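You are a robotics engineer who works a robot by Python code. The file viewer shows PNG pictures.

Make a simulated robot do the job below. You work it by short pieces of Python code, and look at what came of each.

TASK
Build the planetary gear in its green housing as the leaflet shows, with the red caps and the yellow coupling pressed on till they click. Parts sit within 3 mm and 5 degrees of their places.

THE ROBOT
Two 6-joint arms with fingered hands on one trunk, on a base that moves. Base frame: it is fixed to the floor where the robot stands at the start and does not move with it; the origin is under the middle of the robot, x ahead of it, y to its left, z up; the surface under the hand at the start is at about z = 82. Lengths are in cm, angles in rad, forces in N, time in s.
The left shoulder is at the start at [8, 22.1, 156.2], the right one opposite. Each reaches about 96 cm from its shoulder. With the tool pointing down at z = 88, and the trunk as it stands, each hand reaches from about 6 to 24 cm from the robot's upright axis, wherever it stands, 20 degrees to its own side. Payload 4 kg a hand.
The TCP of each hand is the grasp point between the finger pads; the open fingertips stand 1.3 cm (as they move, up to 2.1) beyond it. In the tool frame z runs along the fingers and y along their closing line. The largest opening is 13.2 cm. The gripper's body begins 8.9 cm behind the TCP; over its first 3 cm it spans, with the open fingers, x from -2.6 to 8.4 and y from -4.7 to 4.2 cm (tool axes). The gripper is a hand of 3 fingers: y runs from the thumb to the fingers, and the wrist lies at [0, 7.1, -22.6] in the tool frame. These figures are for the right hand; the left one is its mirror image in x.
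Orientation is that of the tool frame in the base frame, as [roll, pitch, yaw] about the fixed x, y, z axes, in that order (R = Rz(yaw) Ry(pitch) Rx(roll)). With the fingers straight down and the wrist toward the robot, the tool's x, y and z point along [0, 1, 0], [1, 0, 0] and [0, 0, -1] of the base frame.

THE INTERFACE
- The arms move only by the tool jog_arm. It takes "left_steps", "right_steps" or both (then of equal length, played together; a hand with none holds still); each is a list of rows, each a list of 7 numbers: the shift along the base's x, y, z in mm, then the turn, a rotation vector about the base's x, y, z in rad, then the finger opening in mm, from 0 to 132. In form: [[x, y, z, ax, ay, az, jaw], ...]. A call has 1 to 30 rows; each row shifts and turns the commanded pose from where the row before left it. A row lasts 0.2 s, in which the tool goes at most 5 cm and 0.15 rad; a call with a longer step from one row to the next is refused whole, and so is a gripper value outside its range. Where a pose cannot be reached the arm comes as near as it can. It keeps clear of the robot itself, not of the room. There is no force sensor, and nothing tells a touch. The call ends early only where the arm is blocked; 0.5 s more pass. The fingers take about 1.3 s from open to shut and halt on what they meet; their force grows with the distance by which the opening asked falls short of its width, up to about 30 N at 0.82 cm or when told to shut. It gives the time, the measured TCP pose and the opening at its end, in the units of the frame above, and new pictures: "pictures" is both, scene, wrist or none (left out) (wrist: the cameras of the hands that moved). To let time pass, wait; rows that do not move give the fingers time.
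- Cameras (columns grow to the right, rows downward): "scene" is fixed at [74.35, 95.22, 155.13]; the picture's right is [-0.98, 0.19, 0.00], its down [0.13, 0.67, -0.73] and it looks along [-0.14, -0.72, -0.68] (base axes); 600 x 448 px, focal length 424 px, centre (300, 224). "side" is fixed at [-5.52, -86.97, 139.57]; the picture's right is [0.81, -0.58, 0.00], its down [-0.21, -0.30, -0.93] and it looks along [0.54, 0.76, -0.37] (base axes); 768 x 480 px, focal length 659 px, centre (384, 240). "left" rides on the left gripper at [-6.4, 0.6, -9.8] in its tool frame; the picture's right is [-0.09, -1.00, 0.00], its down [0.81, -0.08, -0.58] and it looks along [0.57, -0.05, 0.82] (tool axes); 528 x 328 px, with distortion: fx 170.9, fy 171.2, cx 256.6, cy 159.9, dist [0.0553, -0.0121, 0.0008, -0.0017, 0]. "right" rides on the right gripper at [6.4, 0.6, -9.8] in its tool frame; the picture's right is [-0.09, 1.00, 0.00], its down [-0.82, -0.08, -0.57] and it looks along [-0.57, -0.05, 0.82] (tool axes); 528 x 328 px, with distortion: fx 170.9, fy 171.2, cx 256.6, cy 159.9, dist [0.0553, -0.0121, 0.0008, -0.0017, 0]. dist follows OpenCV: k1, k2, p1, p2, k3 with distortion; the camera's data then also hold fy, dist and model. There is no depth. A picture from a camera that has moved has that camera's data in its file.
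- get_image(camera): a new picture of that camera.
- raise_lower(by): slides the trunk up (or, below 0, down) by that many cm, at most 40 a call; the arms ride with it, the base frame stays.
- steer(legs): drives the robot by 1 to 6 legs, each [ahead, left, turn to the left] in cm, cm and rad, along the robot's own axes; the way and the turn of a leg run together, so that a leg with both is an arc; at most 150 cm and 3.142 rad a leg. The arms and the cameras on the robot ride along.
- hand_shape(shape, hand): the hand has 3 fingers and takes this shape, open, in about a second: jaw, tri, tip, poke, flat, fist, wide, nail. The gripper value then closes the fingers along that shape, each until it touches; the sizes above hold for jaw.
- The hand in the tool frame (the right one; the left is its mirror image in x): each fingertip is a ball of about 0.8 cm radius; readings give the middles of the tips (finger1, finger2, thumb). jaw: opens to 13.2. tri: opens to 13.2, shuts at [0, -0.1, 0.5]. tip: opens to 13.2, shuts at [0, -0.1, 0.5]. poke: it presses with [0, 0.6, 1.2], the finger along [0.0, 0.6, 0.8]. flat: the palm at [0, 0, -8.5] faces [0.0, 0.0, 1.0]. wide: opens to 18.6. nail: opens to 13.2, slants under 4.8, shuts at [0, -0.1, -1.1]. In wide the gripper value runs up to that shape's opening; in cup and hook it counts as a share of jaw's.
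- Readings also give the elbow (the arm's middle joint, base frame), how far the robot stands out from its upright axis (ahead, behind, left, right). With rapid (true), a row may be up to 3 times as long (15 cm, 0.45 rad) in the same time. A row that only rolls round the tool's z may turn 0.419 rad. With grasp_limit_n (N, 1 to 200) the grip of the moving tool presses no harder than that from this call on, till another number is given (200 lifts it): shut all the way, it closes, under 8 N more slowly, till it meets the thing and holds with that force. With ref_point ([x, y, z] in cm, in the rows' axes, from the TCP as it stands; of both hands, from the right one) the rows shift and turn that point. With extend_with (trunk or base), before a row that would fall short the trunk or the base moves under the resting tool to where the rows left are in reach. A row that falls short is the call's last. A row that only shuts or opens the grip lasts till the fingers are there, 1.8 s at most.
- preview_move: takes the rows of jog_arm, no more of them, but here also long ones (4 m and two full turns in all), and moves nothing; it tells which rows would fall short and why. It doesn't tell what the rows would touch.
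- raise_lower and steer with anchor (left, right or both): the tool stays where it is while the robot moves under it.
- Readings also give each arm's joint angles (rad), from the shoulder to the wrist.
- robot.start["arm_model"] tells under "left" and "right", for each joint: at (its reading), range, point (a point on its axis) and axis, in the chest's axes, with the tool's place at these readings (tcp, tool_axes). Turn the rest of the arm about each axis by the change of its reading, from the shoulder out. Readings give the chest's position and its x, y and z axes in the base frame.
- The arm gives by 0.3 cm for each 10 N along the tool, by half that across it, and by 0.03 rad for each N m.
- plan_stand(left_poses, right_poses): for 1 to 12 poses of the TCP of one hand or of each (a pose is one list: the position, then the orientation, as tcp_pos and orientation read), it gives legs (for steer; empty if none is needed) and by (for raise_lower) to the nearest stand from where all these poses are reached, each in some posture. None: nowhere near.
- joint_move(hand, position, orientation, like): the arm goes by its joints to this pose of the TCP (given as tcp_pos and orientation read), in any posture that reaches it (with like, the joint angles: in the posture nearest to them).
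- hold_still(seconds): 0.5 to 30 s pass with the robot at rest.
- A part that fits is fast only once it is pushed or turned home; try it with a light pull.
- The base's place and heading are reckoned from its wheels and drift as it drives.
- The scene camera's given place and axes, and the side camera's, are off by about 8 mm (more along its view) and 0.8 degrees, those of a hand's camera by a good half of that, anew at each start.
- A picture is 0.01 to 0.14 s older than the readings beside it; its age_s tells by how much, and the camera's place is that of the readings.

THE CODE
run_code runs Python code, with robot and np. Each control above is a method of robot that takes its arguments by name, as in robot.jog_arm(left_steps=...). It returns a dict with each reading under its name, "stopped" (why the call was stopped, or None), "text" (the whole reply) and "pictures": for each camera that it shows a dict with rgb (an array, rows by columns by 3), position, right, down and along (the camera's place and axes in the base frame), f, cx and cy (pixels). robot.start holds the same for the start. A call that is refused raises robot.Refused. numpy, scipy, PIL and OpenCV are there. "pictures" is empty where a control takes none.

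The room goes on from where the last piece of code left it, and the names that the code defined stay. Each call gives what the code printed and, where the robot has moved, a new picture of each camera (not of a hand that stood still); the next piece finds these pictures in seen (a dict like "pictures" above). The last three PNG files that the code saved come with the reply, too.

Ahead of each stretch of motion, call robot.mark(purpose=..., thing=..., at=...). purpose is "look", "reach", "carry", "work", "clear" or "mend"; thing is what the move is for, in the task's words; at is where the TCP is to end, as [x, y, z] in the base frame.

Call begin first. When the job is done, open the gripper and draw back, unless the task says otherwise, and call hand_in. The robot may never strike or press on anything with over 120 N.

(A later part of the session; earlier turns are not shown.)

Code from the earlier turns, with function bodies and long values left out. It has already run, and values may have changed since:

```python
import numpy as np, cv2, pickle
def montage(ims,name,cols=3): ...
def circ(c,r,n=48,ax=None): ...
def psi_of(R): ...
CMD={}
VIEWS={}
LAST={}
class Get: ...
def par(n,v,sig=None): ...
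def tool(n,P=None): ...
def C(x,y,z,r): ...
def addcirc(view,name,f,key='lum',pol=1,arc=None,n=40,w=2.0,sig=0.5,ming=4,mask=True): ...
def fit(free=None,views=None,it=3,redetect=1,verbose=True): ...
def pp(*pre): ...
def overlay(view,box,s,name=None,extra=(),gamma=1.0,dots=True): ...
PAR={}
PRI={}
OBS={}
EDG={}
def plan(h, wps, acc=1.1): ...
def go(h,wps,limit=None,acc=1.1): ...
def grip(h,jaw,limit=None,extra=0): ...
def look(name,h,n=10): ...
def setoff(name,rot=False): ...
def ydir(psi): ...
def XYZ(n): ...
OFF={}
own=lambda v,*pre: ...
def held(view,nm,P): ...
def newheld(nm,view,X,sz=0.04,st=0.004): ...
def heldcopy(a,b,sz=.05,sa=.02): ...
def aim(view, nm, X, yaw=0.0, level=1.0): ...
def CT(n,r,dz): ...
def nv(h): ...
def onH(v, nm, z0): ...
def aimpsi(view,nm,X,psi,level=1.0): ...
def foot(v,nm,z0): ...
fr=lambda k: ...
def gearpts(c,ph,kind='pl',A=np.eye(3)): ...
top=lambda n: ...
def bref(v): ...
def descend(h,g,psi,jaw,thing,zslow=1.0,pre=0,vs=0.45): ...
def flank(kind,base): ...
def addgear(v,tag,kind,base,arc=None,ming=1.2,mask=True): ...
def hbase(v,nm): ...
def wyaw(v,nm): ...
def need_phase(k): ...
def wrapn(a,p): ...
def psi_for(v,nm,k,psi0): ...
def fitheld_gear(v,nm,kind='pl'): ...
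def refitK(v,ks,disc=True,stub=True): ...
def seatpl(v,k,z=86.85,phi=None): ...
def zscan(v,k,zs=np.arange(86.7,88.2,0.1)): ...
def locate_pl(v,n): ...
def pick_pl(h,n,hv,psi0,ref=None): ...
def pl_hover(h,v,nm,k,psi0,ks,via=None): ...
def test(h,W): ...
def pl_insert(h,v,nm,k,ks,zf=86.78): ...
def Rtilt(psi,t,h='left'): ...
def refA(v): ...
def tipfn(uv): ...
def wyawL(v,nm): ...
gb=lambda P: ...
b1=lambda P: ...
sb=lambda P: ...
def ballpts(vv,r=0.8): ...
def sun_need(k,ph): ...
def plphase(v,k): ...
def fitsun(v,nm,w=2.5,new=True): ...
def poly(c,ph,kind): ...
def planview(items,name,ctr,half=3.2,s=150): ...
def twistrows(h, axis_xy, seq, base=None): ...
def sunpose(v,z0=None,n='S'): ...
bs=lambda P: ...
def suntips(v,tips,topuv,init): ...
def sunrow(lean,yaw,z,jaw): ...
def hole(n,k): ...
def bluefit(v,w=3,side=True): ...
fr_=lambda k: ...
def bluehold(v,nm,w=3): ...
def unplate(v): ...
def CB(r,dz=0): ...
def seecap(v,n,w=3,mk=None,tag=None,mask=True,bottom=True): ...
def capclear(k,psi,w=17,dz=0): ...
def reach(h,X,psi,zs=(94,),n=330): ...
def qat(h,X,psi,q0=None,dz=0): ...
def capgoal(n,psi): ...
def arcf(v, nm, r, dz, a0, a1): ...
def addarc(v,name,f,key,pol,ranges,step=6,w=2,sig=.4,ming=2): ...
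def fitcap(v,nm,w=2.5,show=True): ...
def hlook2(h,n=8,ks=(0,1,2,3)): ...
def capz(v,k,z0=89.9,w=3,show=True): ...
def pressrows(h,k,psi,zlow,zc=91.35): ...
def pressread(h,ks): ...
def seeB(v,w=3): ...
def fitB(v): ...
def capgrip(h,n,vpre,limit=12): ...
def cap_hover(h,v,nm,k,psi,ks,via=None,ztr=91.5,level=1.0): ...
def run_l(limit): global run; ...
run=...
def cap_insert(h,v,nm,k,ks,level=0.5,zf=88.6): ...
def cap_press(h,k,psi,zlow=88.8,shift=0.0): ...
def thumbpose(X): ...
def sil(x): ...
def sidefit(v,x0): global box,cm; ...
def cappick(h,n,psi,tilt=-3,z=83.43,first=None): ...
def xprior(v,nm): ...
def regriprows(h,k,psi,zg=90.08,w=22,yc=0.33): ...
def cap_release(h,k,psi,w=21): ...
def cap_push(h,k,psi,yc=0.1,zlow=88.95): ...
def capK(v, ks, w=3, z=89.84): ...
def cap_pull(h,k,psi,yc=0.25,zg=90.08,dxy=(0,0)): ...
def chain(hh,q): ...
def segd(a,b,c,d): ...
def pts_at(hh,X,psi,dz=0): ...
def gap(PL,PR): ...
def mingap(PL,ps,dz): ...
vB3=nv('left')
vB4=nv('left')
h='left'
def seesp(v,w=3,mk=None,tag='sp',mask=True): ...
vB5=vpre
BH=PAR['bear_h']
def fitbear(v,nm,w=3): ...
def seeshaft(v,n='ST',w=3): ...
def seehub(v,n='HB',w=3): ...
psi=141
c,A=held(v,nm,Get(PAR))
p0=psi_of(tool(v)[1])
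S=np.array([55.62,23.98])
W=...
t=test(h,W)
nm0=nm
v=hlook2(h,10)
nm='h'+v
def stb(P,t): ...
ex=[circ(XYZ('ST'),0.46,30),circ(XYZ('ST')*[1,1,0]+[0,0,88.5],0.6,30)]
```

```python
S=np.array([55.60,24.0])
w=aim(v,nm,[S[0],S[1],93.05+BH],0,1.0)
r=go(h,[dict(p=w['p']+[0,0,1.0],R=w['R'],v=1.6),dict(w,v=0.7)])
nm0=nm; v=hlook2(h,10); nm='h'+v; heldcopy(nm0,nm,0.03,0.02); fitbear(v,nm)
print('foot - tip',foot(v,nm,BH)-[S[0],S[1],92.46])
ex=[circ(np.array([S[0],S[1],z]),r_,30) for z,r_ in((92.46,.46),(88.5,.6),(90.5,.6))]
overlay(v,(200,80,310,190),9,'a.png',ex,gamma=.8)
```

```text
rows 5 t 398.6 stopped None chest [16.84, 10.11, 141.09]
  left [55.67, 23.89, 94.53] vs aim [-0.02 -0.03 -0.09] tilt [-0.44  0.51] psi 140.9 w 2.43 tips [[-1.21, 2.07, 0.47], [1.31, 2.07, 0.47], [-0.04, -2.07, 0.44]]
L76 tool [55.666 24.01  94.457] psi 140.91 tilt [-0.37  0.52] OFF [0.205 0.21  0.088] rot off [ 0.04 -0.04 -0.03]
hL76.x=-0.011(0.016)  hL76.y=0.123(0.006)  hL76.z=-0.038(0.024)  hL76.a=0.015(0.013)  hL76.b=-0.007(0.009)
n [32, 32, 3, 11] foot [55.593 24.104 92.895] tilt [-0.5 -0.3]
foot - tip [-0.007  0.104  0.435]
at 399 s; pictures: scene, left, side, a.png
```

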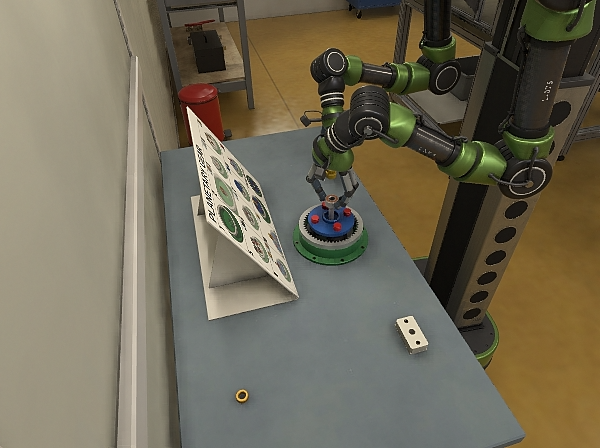

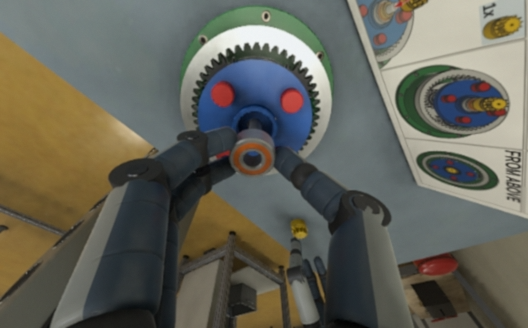

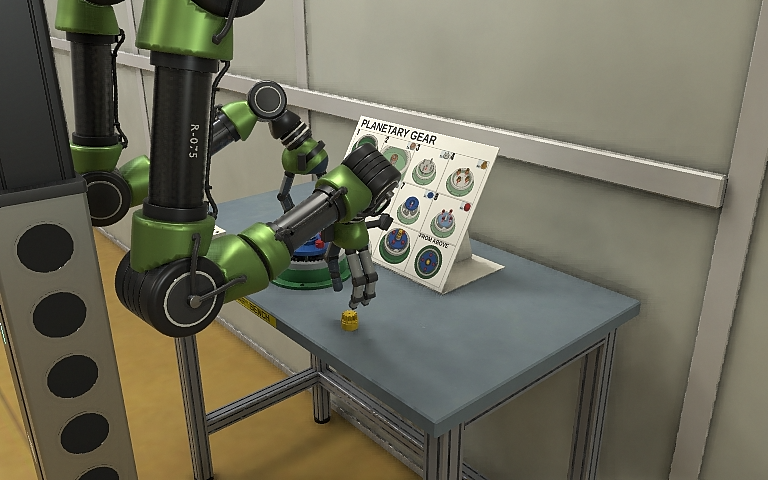

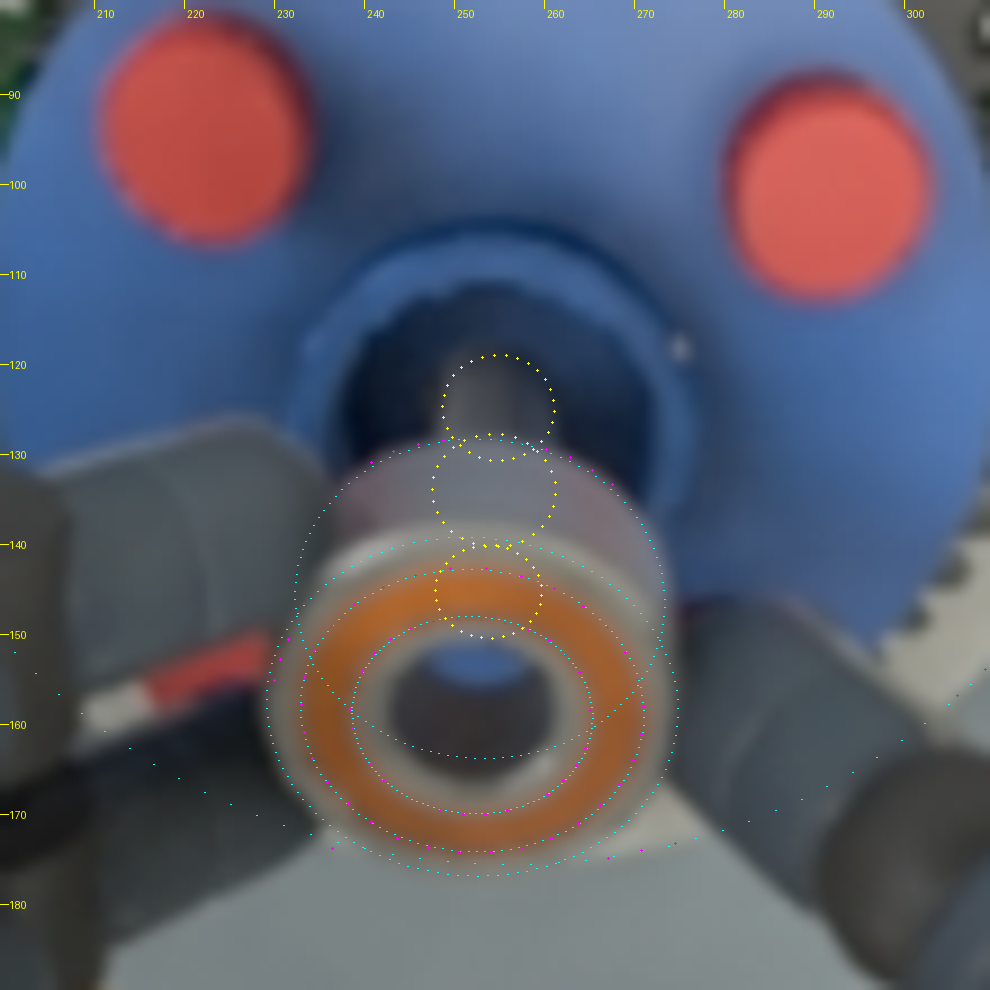

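```python
W=[dict(aim(v,nm,[S[0],S[1],92.65+BH],0,0.3),v=0.25),dict(aim(v,nm,[S[0],S[1],91.4+BH],0,0.3),v=0.35)]
r=go(h,W)
o=OFF[h].copy(); nm0=nm; v=hlook2(h,8); print('give',OFF[h]-o); nm='h'+v; heldcopy(nm0,nm,0.2,0.05); fitbear(v,nm)
print('foot - tip',foot(v,nm,BH)-[S[0],S[1],92.46])
overlay(v,(200,90,310,200),8,'a.png',gamma=.8)
```

```text
rows 5 t 400.0 stopped None chest [16.84, 10.11, 141.09]
  left [55.76, 23.87, 93.12] vs aim [ 0.07 -0.04  0.16] tilt [-0.44  0.51] psi 140.9 w 2.43 tips [[-1.21, 2.07, 0.47], [1.31, 2.07, 0.47], [-0.04, -2.07, 0.44]]
L77 tool [55.641 23.908 93.023] psi 140.91 tilt [-0.45  0.56] OFF [0.158 0.204 0.149] rot off [ 0.16 -0.11 -0.02]
give [-0.047 -0.006  0.061]
hL77.x=-0.044(0.024)  hL77.y=0.122(0.006)  hL77.z=-0.084(0.037)  hL77.a=0.007(0.014)  hL77.b=-0.003(0.010)
n [32, 32, 12, 11] foot [55.575 24.03  91.508] tilt [ 0.  -0.4]
foot - tip [-0.025  0.03  -0.952]
at 400 s; pictures: scene, left, side, a.png
```

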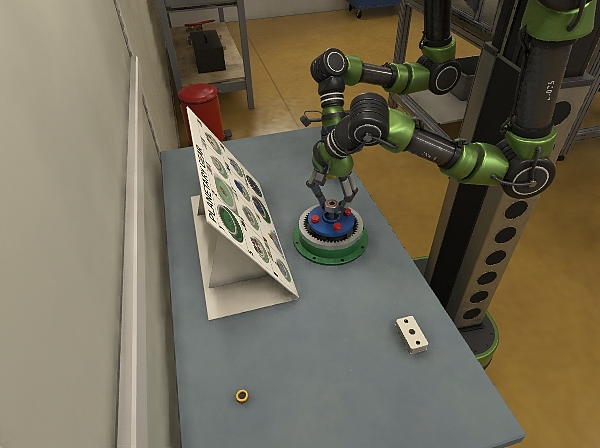

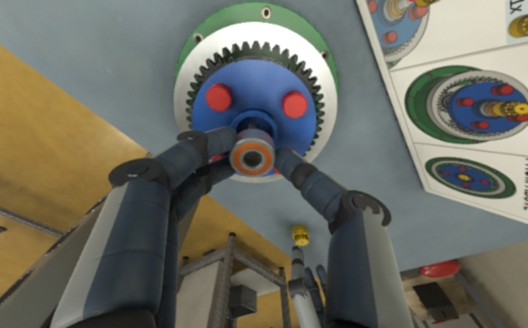

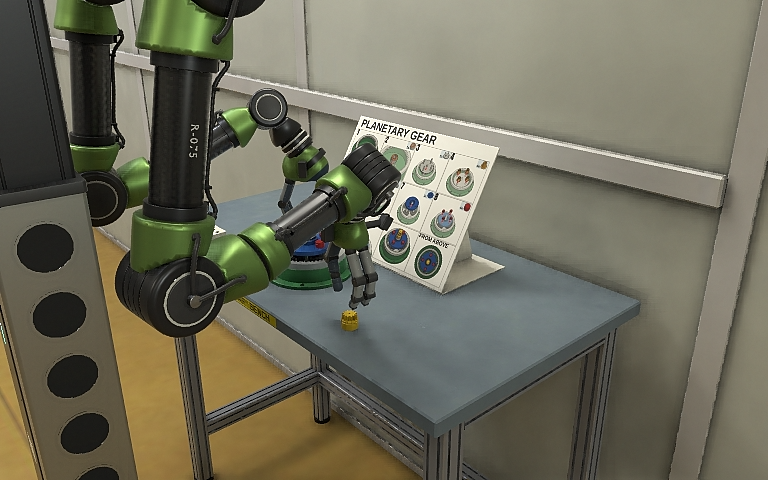

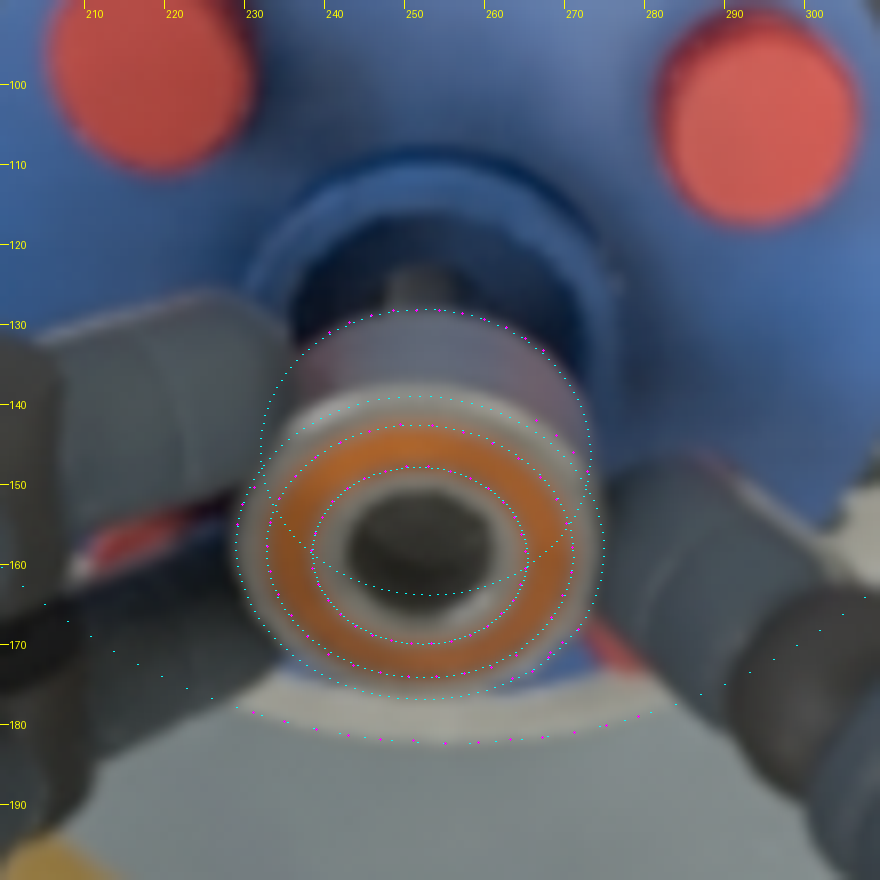

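```python
W=[dict(aim(v,nm,[55.57,24.02,89.9+BH],0,0.),v=0.6),dict(aim(v,nm,[55.56,24.02,89.1+BH],0,0.),v=0.3)]
r=go(h,W)
o=OFF[h].copy(); nm0=nm; v=hlook2(h,8); print('give',OFF[h]-o); nm='h'+v; heldcopy(nm0,nm,0.2,0.05)
def fitbear2(v,nm,w=3):
    mk=onH(v,nm,BH)
    addcirc(v,'hbo',mk('bear_o','bear_h'),'orange',1,n=32,w=w,mask=False,arc=(0,140)); addcirc(v,'hbi',mk('bear_i','bear_h'),'orange',-1,n=32,w=w,mask=False,arc=(0,130))
    fit(own(nm),[v],redetect=3,verbose=0); pp(nm+'.'); c,A=held(v,nm,Get(PAR))
    print('n',[len(OBS[(v,k_)]['uv']) if (v,k_) in OBS else 0 for k_ in('hbo','hbi')],'foot',foot(v,nm,BH),'tilt',np.degrees(A[:2,2]).round(1))
fitbear2(v,nm)
overlay(v,(200,90,310,200),8,'a.png',gamma=.8)
```

```text
rows 6 t 401.5 stopped None chest [16.73, 10.25, 141.07]
  left [55.69, 23.95, 90.86] vs aim [0.06 0.04 0.25] tilt [-0.37  0.6 ] psi 140.9 w 2.5 tips [[-1.21, 2.07, 0.47], [1.21, 1.93, 0.5], [-0.04, -2.07, 0.44]]
L78 tool [55.625 23.946 90.835] psi 140.89 tilt [-0.4   0.61] OFF [0.157 0.241 0.369] rot off [ 0.22 -0.16 -0.05]
give [-0.001  0.037  0.22 ]
hL78.x=-0.020(0.042)  hL78.y=0.087(0.007)  hL78.z=-0.070(0.060)  hL78.a=0.018(0.019)  hL78.b=0.003(0.025)
n [25, 23] foot [55.579 24.012 89.305] tilt [-0.3  0.1]
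at 402 s; pictures: scene, left, side, a.png
```

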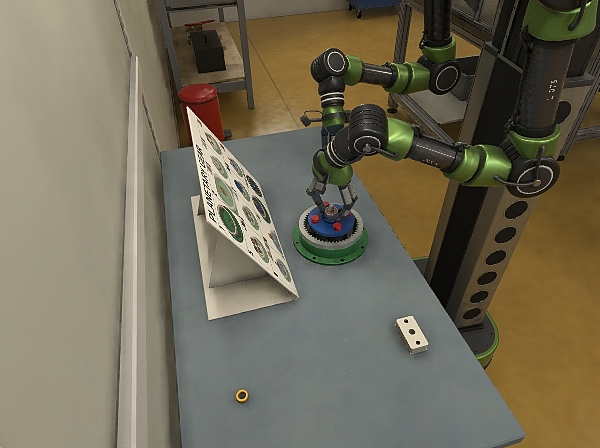

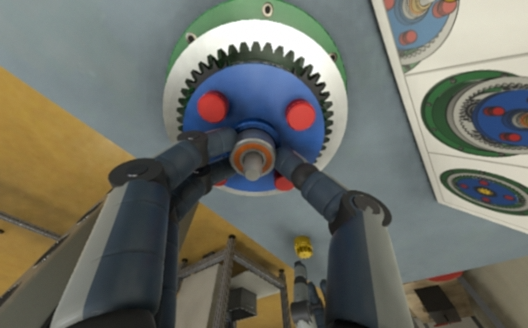

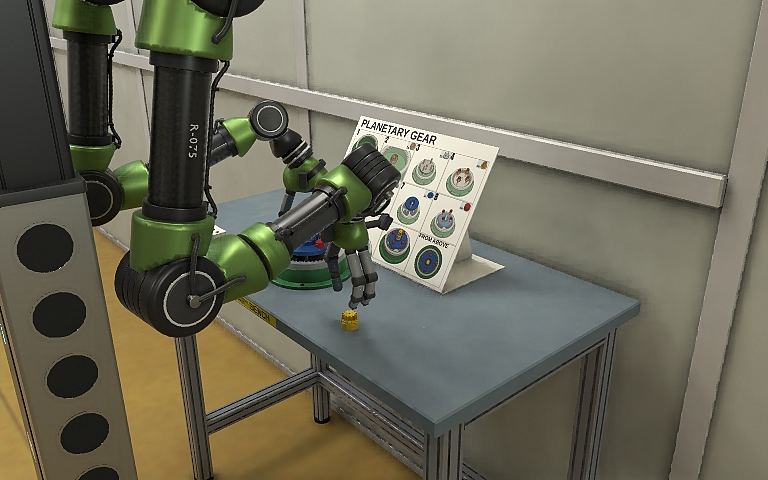

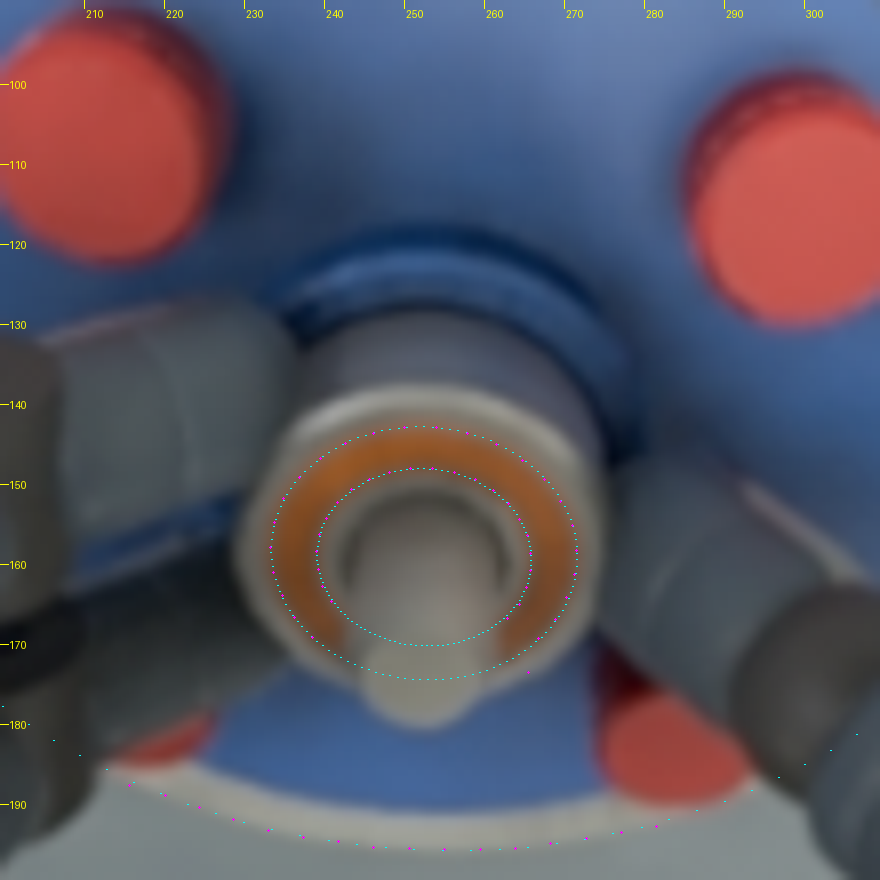

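```python
robot.mark(purpose='clear',thing='second bearing',at=[55.6,23.95,90.8])
r=grip(h,36,12)
o=OFF[h].copy(); v=hlook2(h,8); print('give',OFF[h]-o)
def bearz(v,z0=90.2,w=5):
    for q in [q for q in OBS if q[1].startswith('B2')]: OBS.pop(q); EDG.pop(q,None)
    par('B2.x',55.57,0.04); par('B2.y',24.0,0.04); par('B2.z',z0,0.6)
    addcirc(v,'B2o',C('B2.x','B2.y','B2.z','bear_o'),'orange',1,n=32,w=w,arc=(0,130)); addcirc(v,'B2i',C('B2.x','B2.y','B2.z','bear_i'),'orange',-1,n=32,w=min(w,3),arc=(0,110))
    fit(own('B2'),[v],redetect=3,verbose=0); pp('B2.')
bearz(v)
overlay(v,(200,90,310,200),8,'a.png',gamma=.8)
```

```text
rows 1 t 402.5 stopped None chest [16.75, 10.19, 141.11]
  left [55.77, 23.77, 90.61] vs aim [ 0.14 -0.18 -0.23] tilt [-0.44  0.51] psi 140.9 w 3.62 tips [[-1.26, 2.45, 0.46], [1.27, 2.54, 0.53], [-0.03, -2.6, 0.37]]
L79 tool [55.632 23.924 90.591] psi 140.88 tilt [-0.44  0.6 ] OFF [0.164 0.218 0.125] rot off [ 0.2  -0.12 -0.05]
give [ 0.007 -0.022 -0.244]
B2.x=55.600(0.017)  B2.y=23.973(0.022)  B2.z=90.066(0.050)
at 403 s; pictures: scene, left, side, a.png
```

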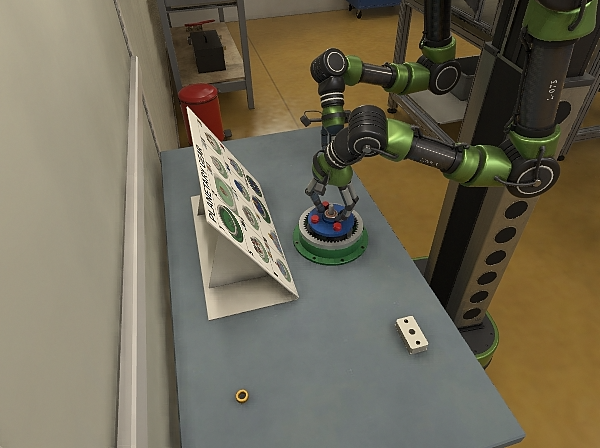

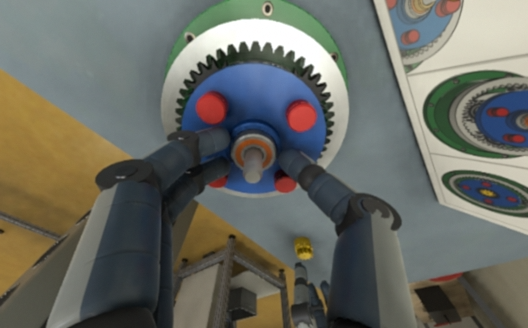

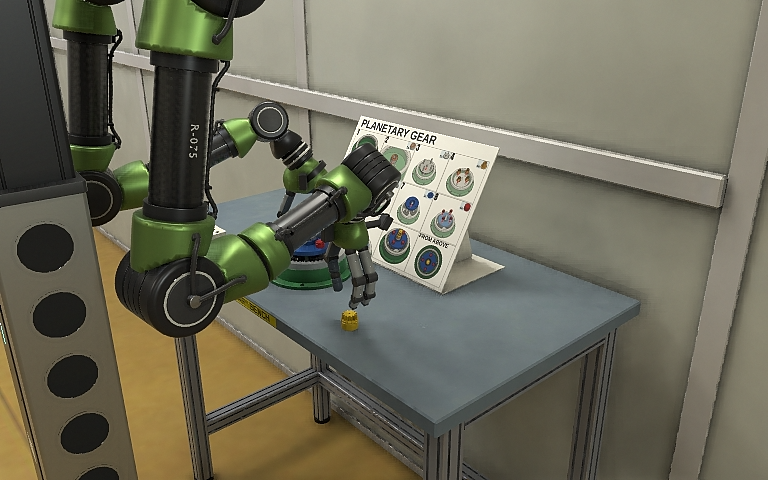

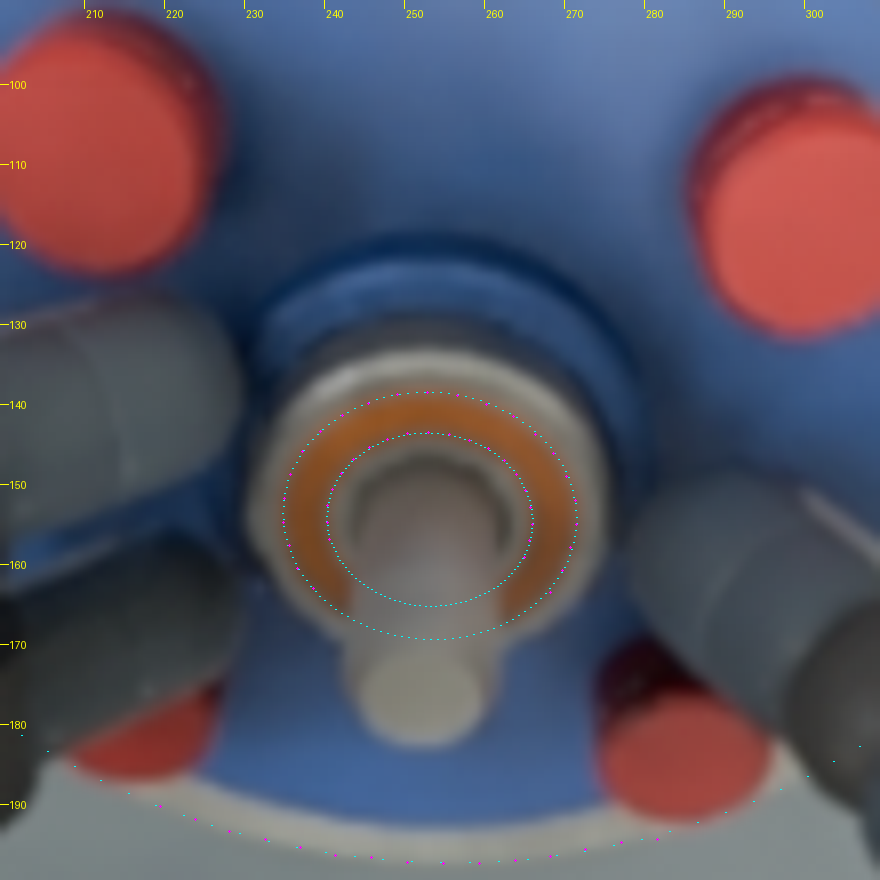

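```python
vs=[vB3,vB4,vB5]
par('sp_h',1.0,0.3); par('sp.x',80.39,0.5); par('sp.y',59.81,0.5)
seesp(vB5,5); fit(own('sp'),[vB5],redetect=1,verbose=0)
for q in vs:
    seesp(q,2.5)
    addcirc(q,'spb',CT('sp','sp_ro','zero'),'orange',1,n=48,w=2.5,arc=(0,55),ming=1.5,sig=0.6)
    addcirc(q,'spbi',CT('sp','sp_ri','zero'),'orange',-1,n=48,w=2.5,arc=(135,180),ming=1.5,sig=0.6)
fit(lambda k_:k_.startswith('sp.') or k_.startswith('sp_'),vs,redetect=3,verbose=0); pp('sp')
montage([overlay(vB4,(128,72,178,122),14,None,gamma=.7),overlay(vB5,(83,83,143,137),13,None,gamma=.7)],'c.png',2)
print([k_ for k_ in PAR if k_.startswith('bu')][:20],{k_:round(PAR[k_],2) for k_ in PAR if k_.startswith('bu') and '_' in k_})
```

```text
sp.x=80.277(0.008)  sp.y=59.844(0.005)  sp_ro=1.020(0.004)  sp_ri=0.703(0.004)  sp_h=0.884(0.013)
['bushA.x', 'bushA.y', 'bushA.z', 'bushB.x', 'bushB.y', 'bushB.z', 'bushC.x', 'bushC.y', 'bushC.z', 'bushD.x', 'bushD.y', 'bushD.z', 'bu_rf', 'bu_zf', 'bu_r', 'bu_h', 'bu_ri', 'bu_hs', 'bu_hi'] {'bu_rf': np.float64(1.38), 'bu_zf': np.float64(0.14), 'bu_r': np.float64(0.85), 'bu_h': 2.4, 'bu_ri': np.float64(0.53), 'bu_hs': np.float64(2.21), 'bu_hi': np.float64(2.16)}
at 403 s; pictures: c.png
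```

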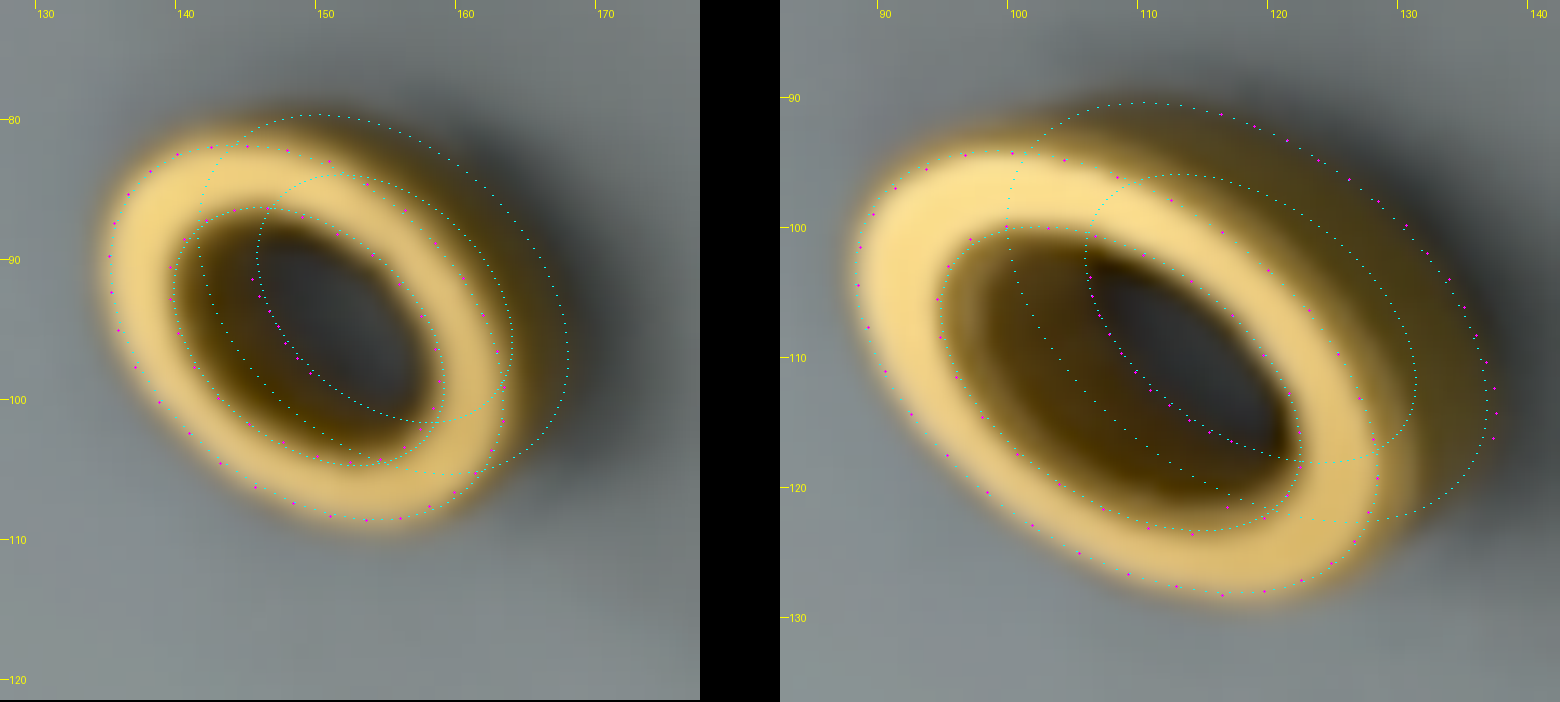

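```python
L=[(k_,np.round(VIEWS[k_]['tips'],2).tolist(),np.round(tool(k_)[0],2).tolist()) for k_ in VIEWS if 'tips' in VIEWS[k_] and VIEWS[k_]['tips'] is not None and np.array(VIEWS[k_]['tips'])[:,2].min()<-0.8]
for l in L: print(l)
ims=[overlay(l[0],(150,70,370,230),3.4,None,gamma=.8,dots=False) for l in L[:6]]
if ims: montage(ims,'c.png',2)
```

```text
('L27', [[-1.16, 3.02, -1.07], [1.21, 2.93, -1.03], [0.08, -3.1, -1.14]], [72.65, 51.35, 87.58])
('L28', [[-1.22, 2.46, -1.1], [1.19, 2.46, -1.04], [-0.05, -2.61, -1.08]], [72.7, 51.31, 83.13])
('L29', [[-1.23, 1.87, -1.01], [1.18, 1.87, -1.1], [0.01, -1.7, -1.24]], [72.63, 51.35, 83.19])
('L30', [[-1.26, 1.28, -1.12], [1.18, 1.37, -1.15], [-0.01, -1.33, -1.16]], [72.77, 51.24, 84.36])
('L31', [[-1.15, 2.41, -1.1], [1.15, 2.32, -1.1], [-0.05, -2.44, -1.11]], [72.59, 51.46, 82.99])
('L32', [[-1.23, 1.67, -1.07], [1.21, 1.86, -1.04], [-0.06, -2.02, -1.25]], [72.69, 51.32, 82.96])
('L33', [[-1.24, 1.34, -1.14], [1.15, 1.14, -1.11], [0.06, -1.29, -1.21]], [72.67, 51.33, 84.12])
at 403 s; pictures: c.png
```

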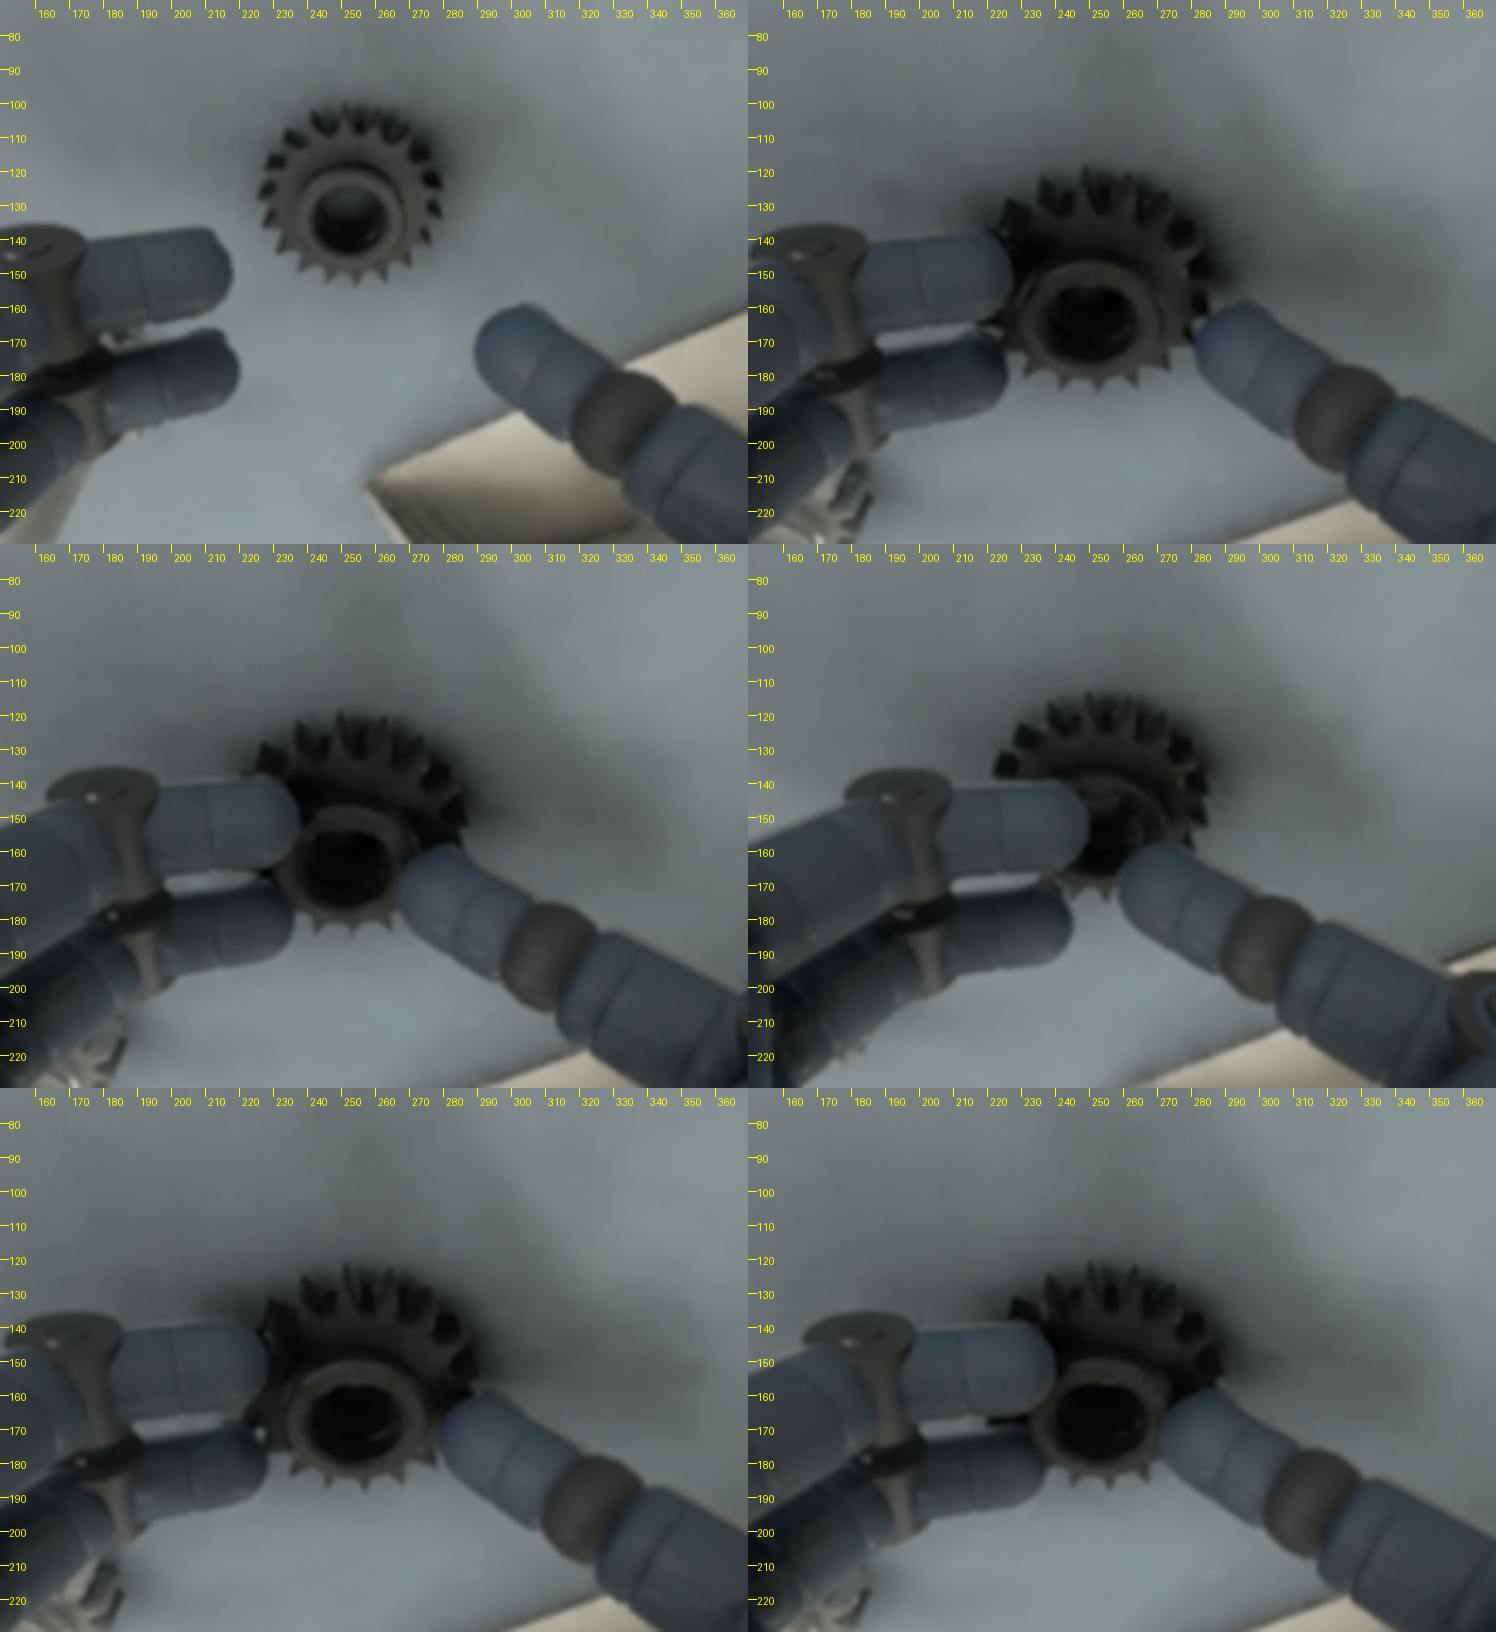

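```python
OFF[h]=np.array([0.22,0.2,0.1]); t0=CMD[h][0]+OFF[h]; psi=135
tg=np.array([PAR['sp.x'],PAR['sp.y'],87.5])-0.15*ydir(psi)
W=[dict(p=[t0[0],t0[1],95.2],jaw=42,v=1.8,r=0.9,r2=3),dict(p=[57.5,37,95.5],jaw=60,v=4.4,r=6),dict(p=[64,53,93.5],psi=psi+1,jaw=85,v=4.4,r=8),dict(p=tg,psi=psi,jaw=110,v=4)]
t=test(h,W+[dict(p=tg-[0,0,6],v=3)]); print(t); assert t.startswith('every')
robot.mark(purpose='reach',thing='spacer ring',at=list(map(float,tg)))
r=go(h,W,limit=12)
r=robot.hand_shape(shape='nail',hand='left'); LAST['r']=r; CMD[h][2]=132.0
print(r['left_width'],r['left_fingertips'],r['left_tcp_pos'])
v=nv(h); look(v,h,10)
def seesp2(v,w=3):
    seesp(v,w); addcirc(v,'spb',CT('sp','sp_ro','zero'),'orange',1,n=48,w=2.5,arc=(0,55),ming=1.5,sig=0.6)
par('sp.x',PAR['sp.x'],0.3); par('sp.y',PAR['sp.y'],0.3)
seesp(v,6); fit(own('sp'),[v],redetect=1,verbose=0); seesp2(v,2.5); fit(own(v,'sp.'),[v],redetect=3,verbose=0); pp('sp.'); setoff(v)
overlay(v,(220,90,290,160),11,'a.png',gamma=.8)
```

```text
every row is in reach
rows 21 t 408.0 stopped None chest [16.98, 10.45, 141.14]
  left [80.45, 59.85, 87.47] vs aim [ 0.07  0.11 -0.03] tilt [0.14 0.19] psi 135.3 w 10.97 tips [[-1.22, 6.29, 0.49], [1.26, 6.31, 0.48], [0.06, -6.42, 0.37]]
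13.18 [[-1.24, 7.36, 0.52], [1.21, 7.44, 0.47], [0.01, -7.51, 0.42]] [80.45, 59.84, 87.48]
sp.x=80.276(0.076)  sp.y=59.870(0.076)
L80 tool [80.339 59.798 87.48 ] psi 135.27 tilt [0.15 0.16] OFF [0.176 0.26  0.08 ] rot off [ 0.16 -0.15  0.27]
at 409 s; pictures: scene, left, side, a.png
```

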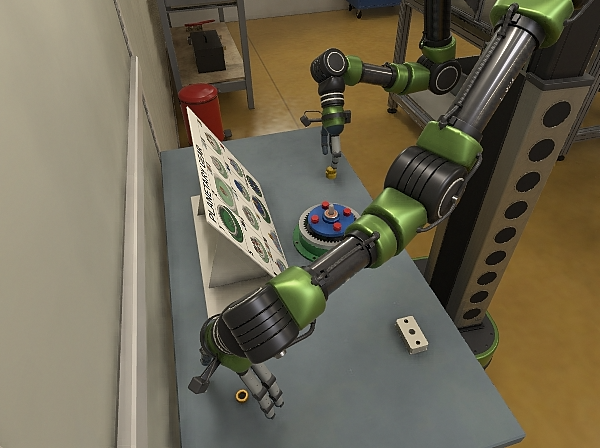

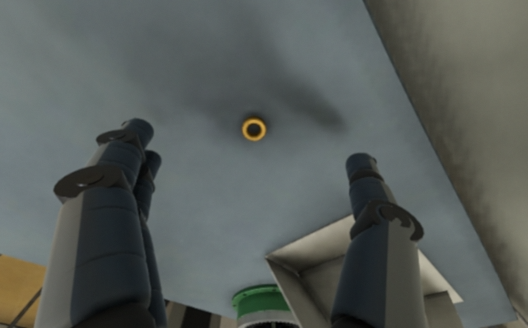

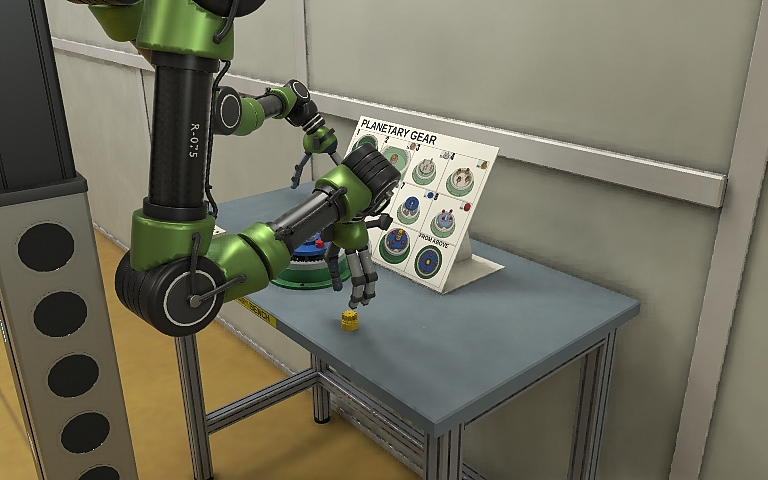

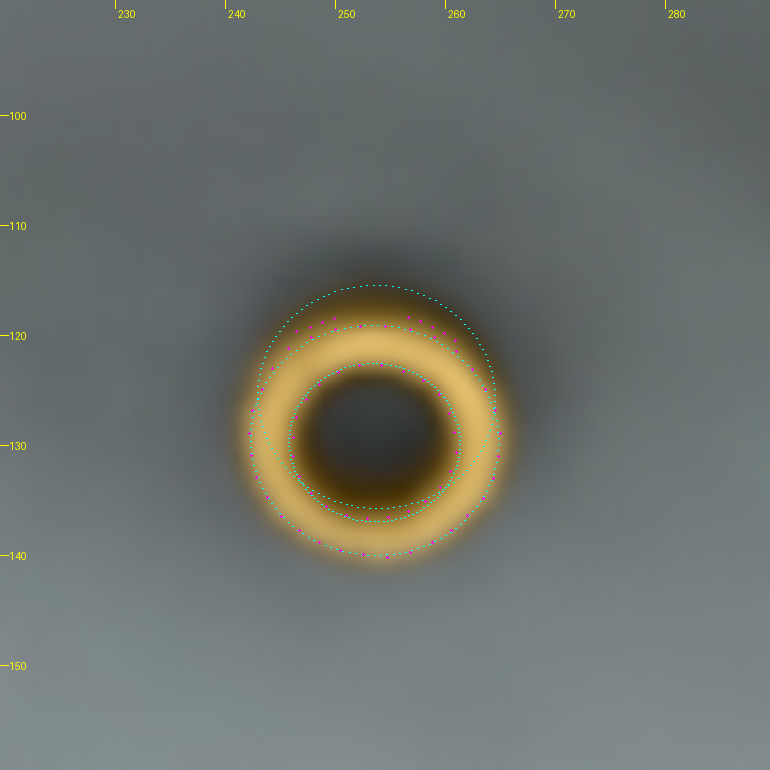

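```python
OBS.pop((v,'spb'),None); EDG.pop((v,'spb'),None); fit(own(v,'sp.'),[v],redetect=2,verbose=0); setoff(v)
g=np.array([PAR['sp.x'],PAR['sp.y'],82.2])-0.2*ydir(psi)
robot.mark(purpose='reach',thing='spacer ring',at=list(map(float,g-[0,0,0.45])))
p=plan(h,[dict(p=g+[0,0,2.3],psi=psi,v=0.6),dict(p=g,v=0.6)])
p=[(a_,b_,max(33,132-21*(i+1))) for i,(a_,b_,c_) in enumerate(p)]
print([(round(a_[2]+OFF[h][2],1),c_) for a_,b_,c_ in p])
r=run({h:p},limit=5)
v=nv(h); look(v,h,8); seesp(v,4); fit(own(v),[v],redetect=3,verbose=0); setoff(v); print('miss',tool(v)[0]-g)
overlay(v,(195,115,315,205),8,'a.png',gamma=.8)
```

```text
L80 tool [80.339 59.797 87.459] psi 135.27 tilt [0.15 0.16] OFF [0.175 0.26  0.059] rot off [ 0.16 -0.15  0.27]
[(np.float64(86.9), 111), (np.float64(86.3), 90), (np.float64(85.7), 69), (np.float64(85.1), 48), (np.float64(84.5), 33), (np.float64(83.9), 33), (np.float64(83.3), 33), (np.float64(82.7), 33), (np.float64(82.2), 33)]
rows 9 t 411.2 stopped None chest [16.98, 10.45, 141.14]
  left [80.51, 59.66, 82.2] vs aim [ 0.08 -0.08  0.  ] tilt [0.14 0.19] psi 135.3 w 3.48 tips [[-1.16, 2.58, -1.19], [1.23, 2.53, -1.01], [0.05, -2.51, -1.28]]
L81 tool [80.418 59.819 82.153] psi 135.27 tilt [0.12 0.14] OFF [0.167 0.34  0.012] rot off [ 0.14 -0.13  0.27]
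miss [-0.008  0.08  -0.047]
at 411 s; pictures: scene, left, side, a.png
```

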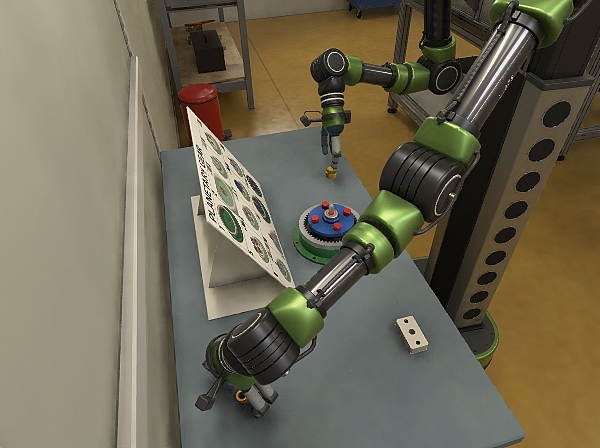

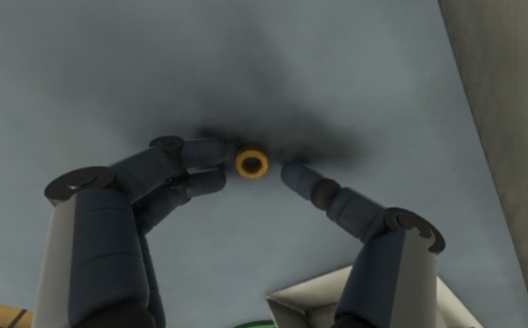

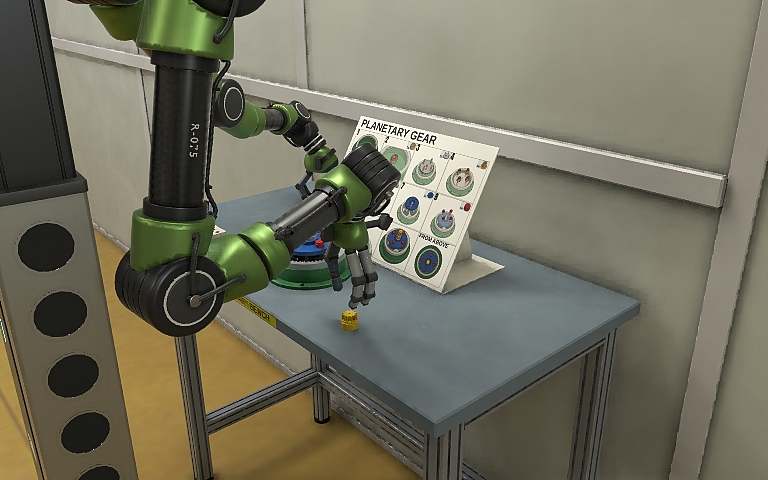

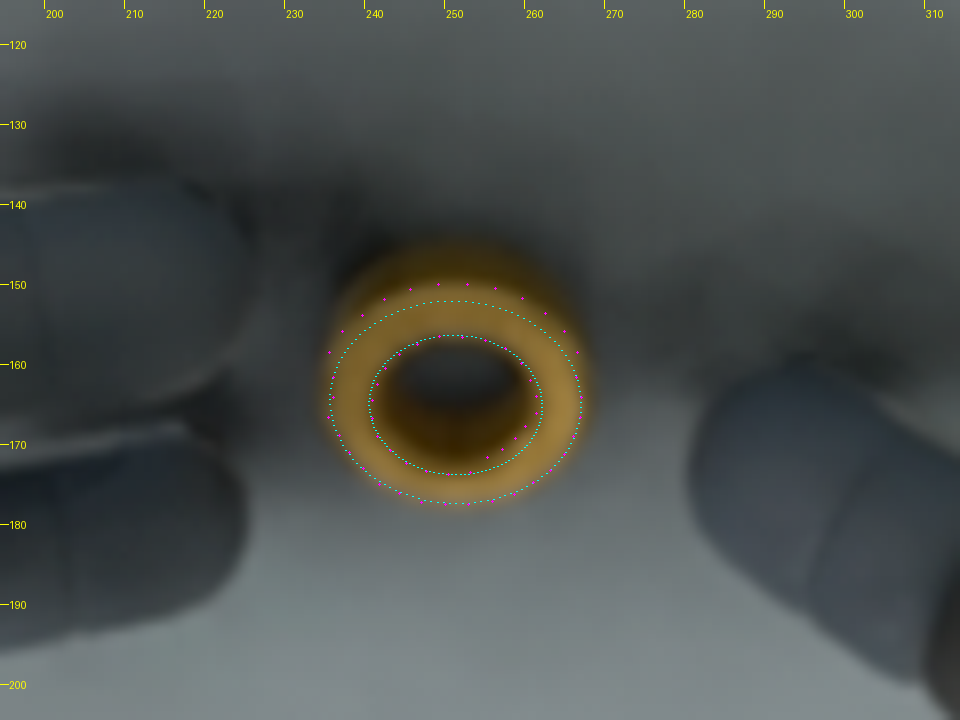

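```python
vpre=v
r=go(h,[dict(d=[0,-0.05,-0.5],v=0.3)],limit=5)
r=grip(h,0,5,extra=1)
v=nv(h); look(v,h,8)
for i in range(3): PAR['%s.t%d'%(v,i)]=(tool(vpre)[0]-VIEWS[vpre]['T0'][0])[i]
print(tool(v)[0])
SH=PAR['sp_h']
nm='h'+v; newheld(nm,v,[PAR['sp.x'],PAR['sp.y'],PAR['tab']+SH],0.1,0.05)
def fitsp(v,nm,w=3):
    mk=onH(v,nm,SH)
    addcirc(v,'hso',mk('sp_ro','sp_h'),'lum',1,n=40,w=w,mask=True,ming=2); addcirc(v,'hsi',mk('sp_ri','sp_h'),'lum',-1,n=32,w=w,mask=False,ming=2)
    fit(own(nm),[v],redetect=3,verbose=0); pp(nm+'.'); c,A=held(v,nm,Get(PAR))
    print('n',[len(OBS[(v,k_)]['uv']) if (v,k_) in OBS else 0 for k_ in('hso','hsi')],'foot',foot(v,nm,SH),'tilt',np.degrees(A[:2,2]).round(1))
fitsp(v,nm)
overlay(v,(205,125,305,205),10,'a.png',gamma=.7)
```

```text
rows 2 t 412.1 stopped None chest [16.94, 10.4, 141.14]
  left [80.55, 59.67, 81.91] vs aim [ 0.13 -0.1   0.26] tilt [0.23 0.1 ] psi 135.3 w 3.26 tips [[-1.16, 2.38, -1.09], [1.16, 2.48, -1.16], [-0.02, -2.53, -1.18]]
rows 2 t 413.4 stopped None chest [16.97, 10.42, 141.13]
  left [80.55, 59.71, 81.86] vs aim [ 0.13 -0.06  0.21] tilt [0.23 0.1 ] psi 135.3 w 1.46 tips [[-1.16, 1.49, -1.09], [1.13, 1.52, -1.13], [-0.03, -1.7, -1.22]]
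[80.47  59.81  81.809]
hL82.x=0.133(0.054)  hL82.y=0.069(0.009)  hL82.z=-0.946(0.070)  hL82.a=-0.015(0.023)  hL82.b=0.027(0.019)
n [25, 32] foot [80.301 59.757 81.872] tilt [1.5 0.4]
at 413 s; pictures: scene, left, side, a.png
```

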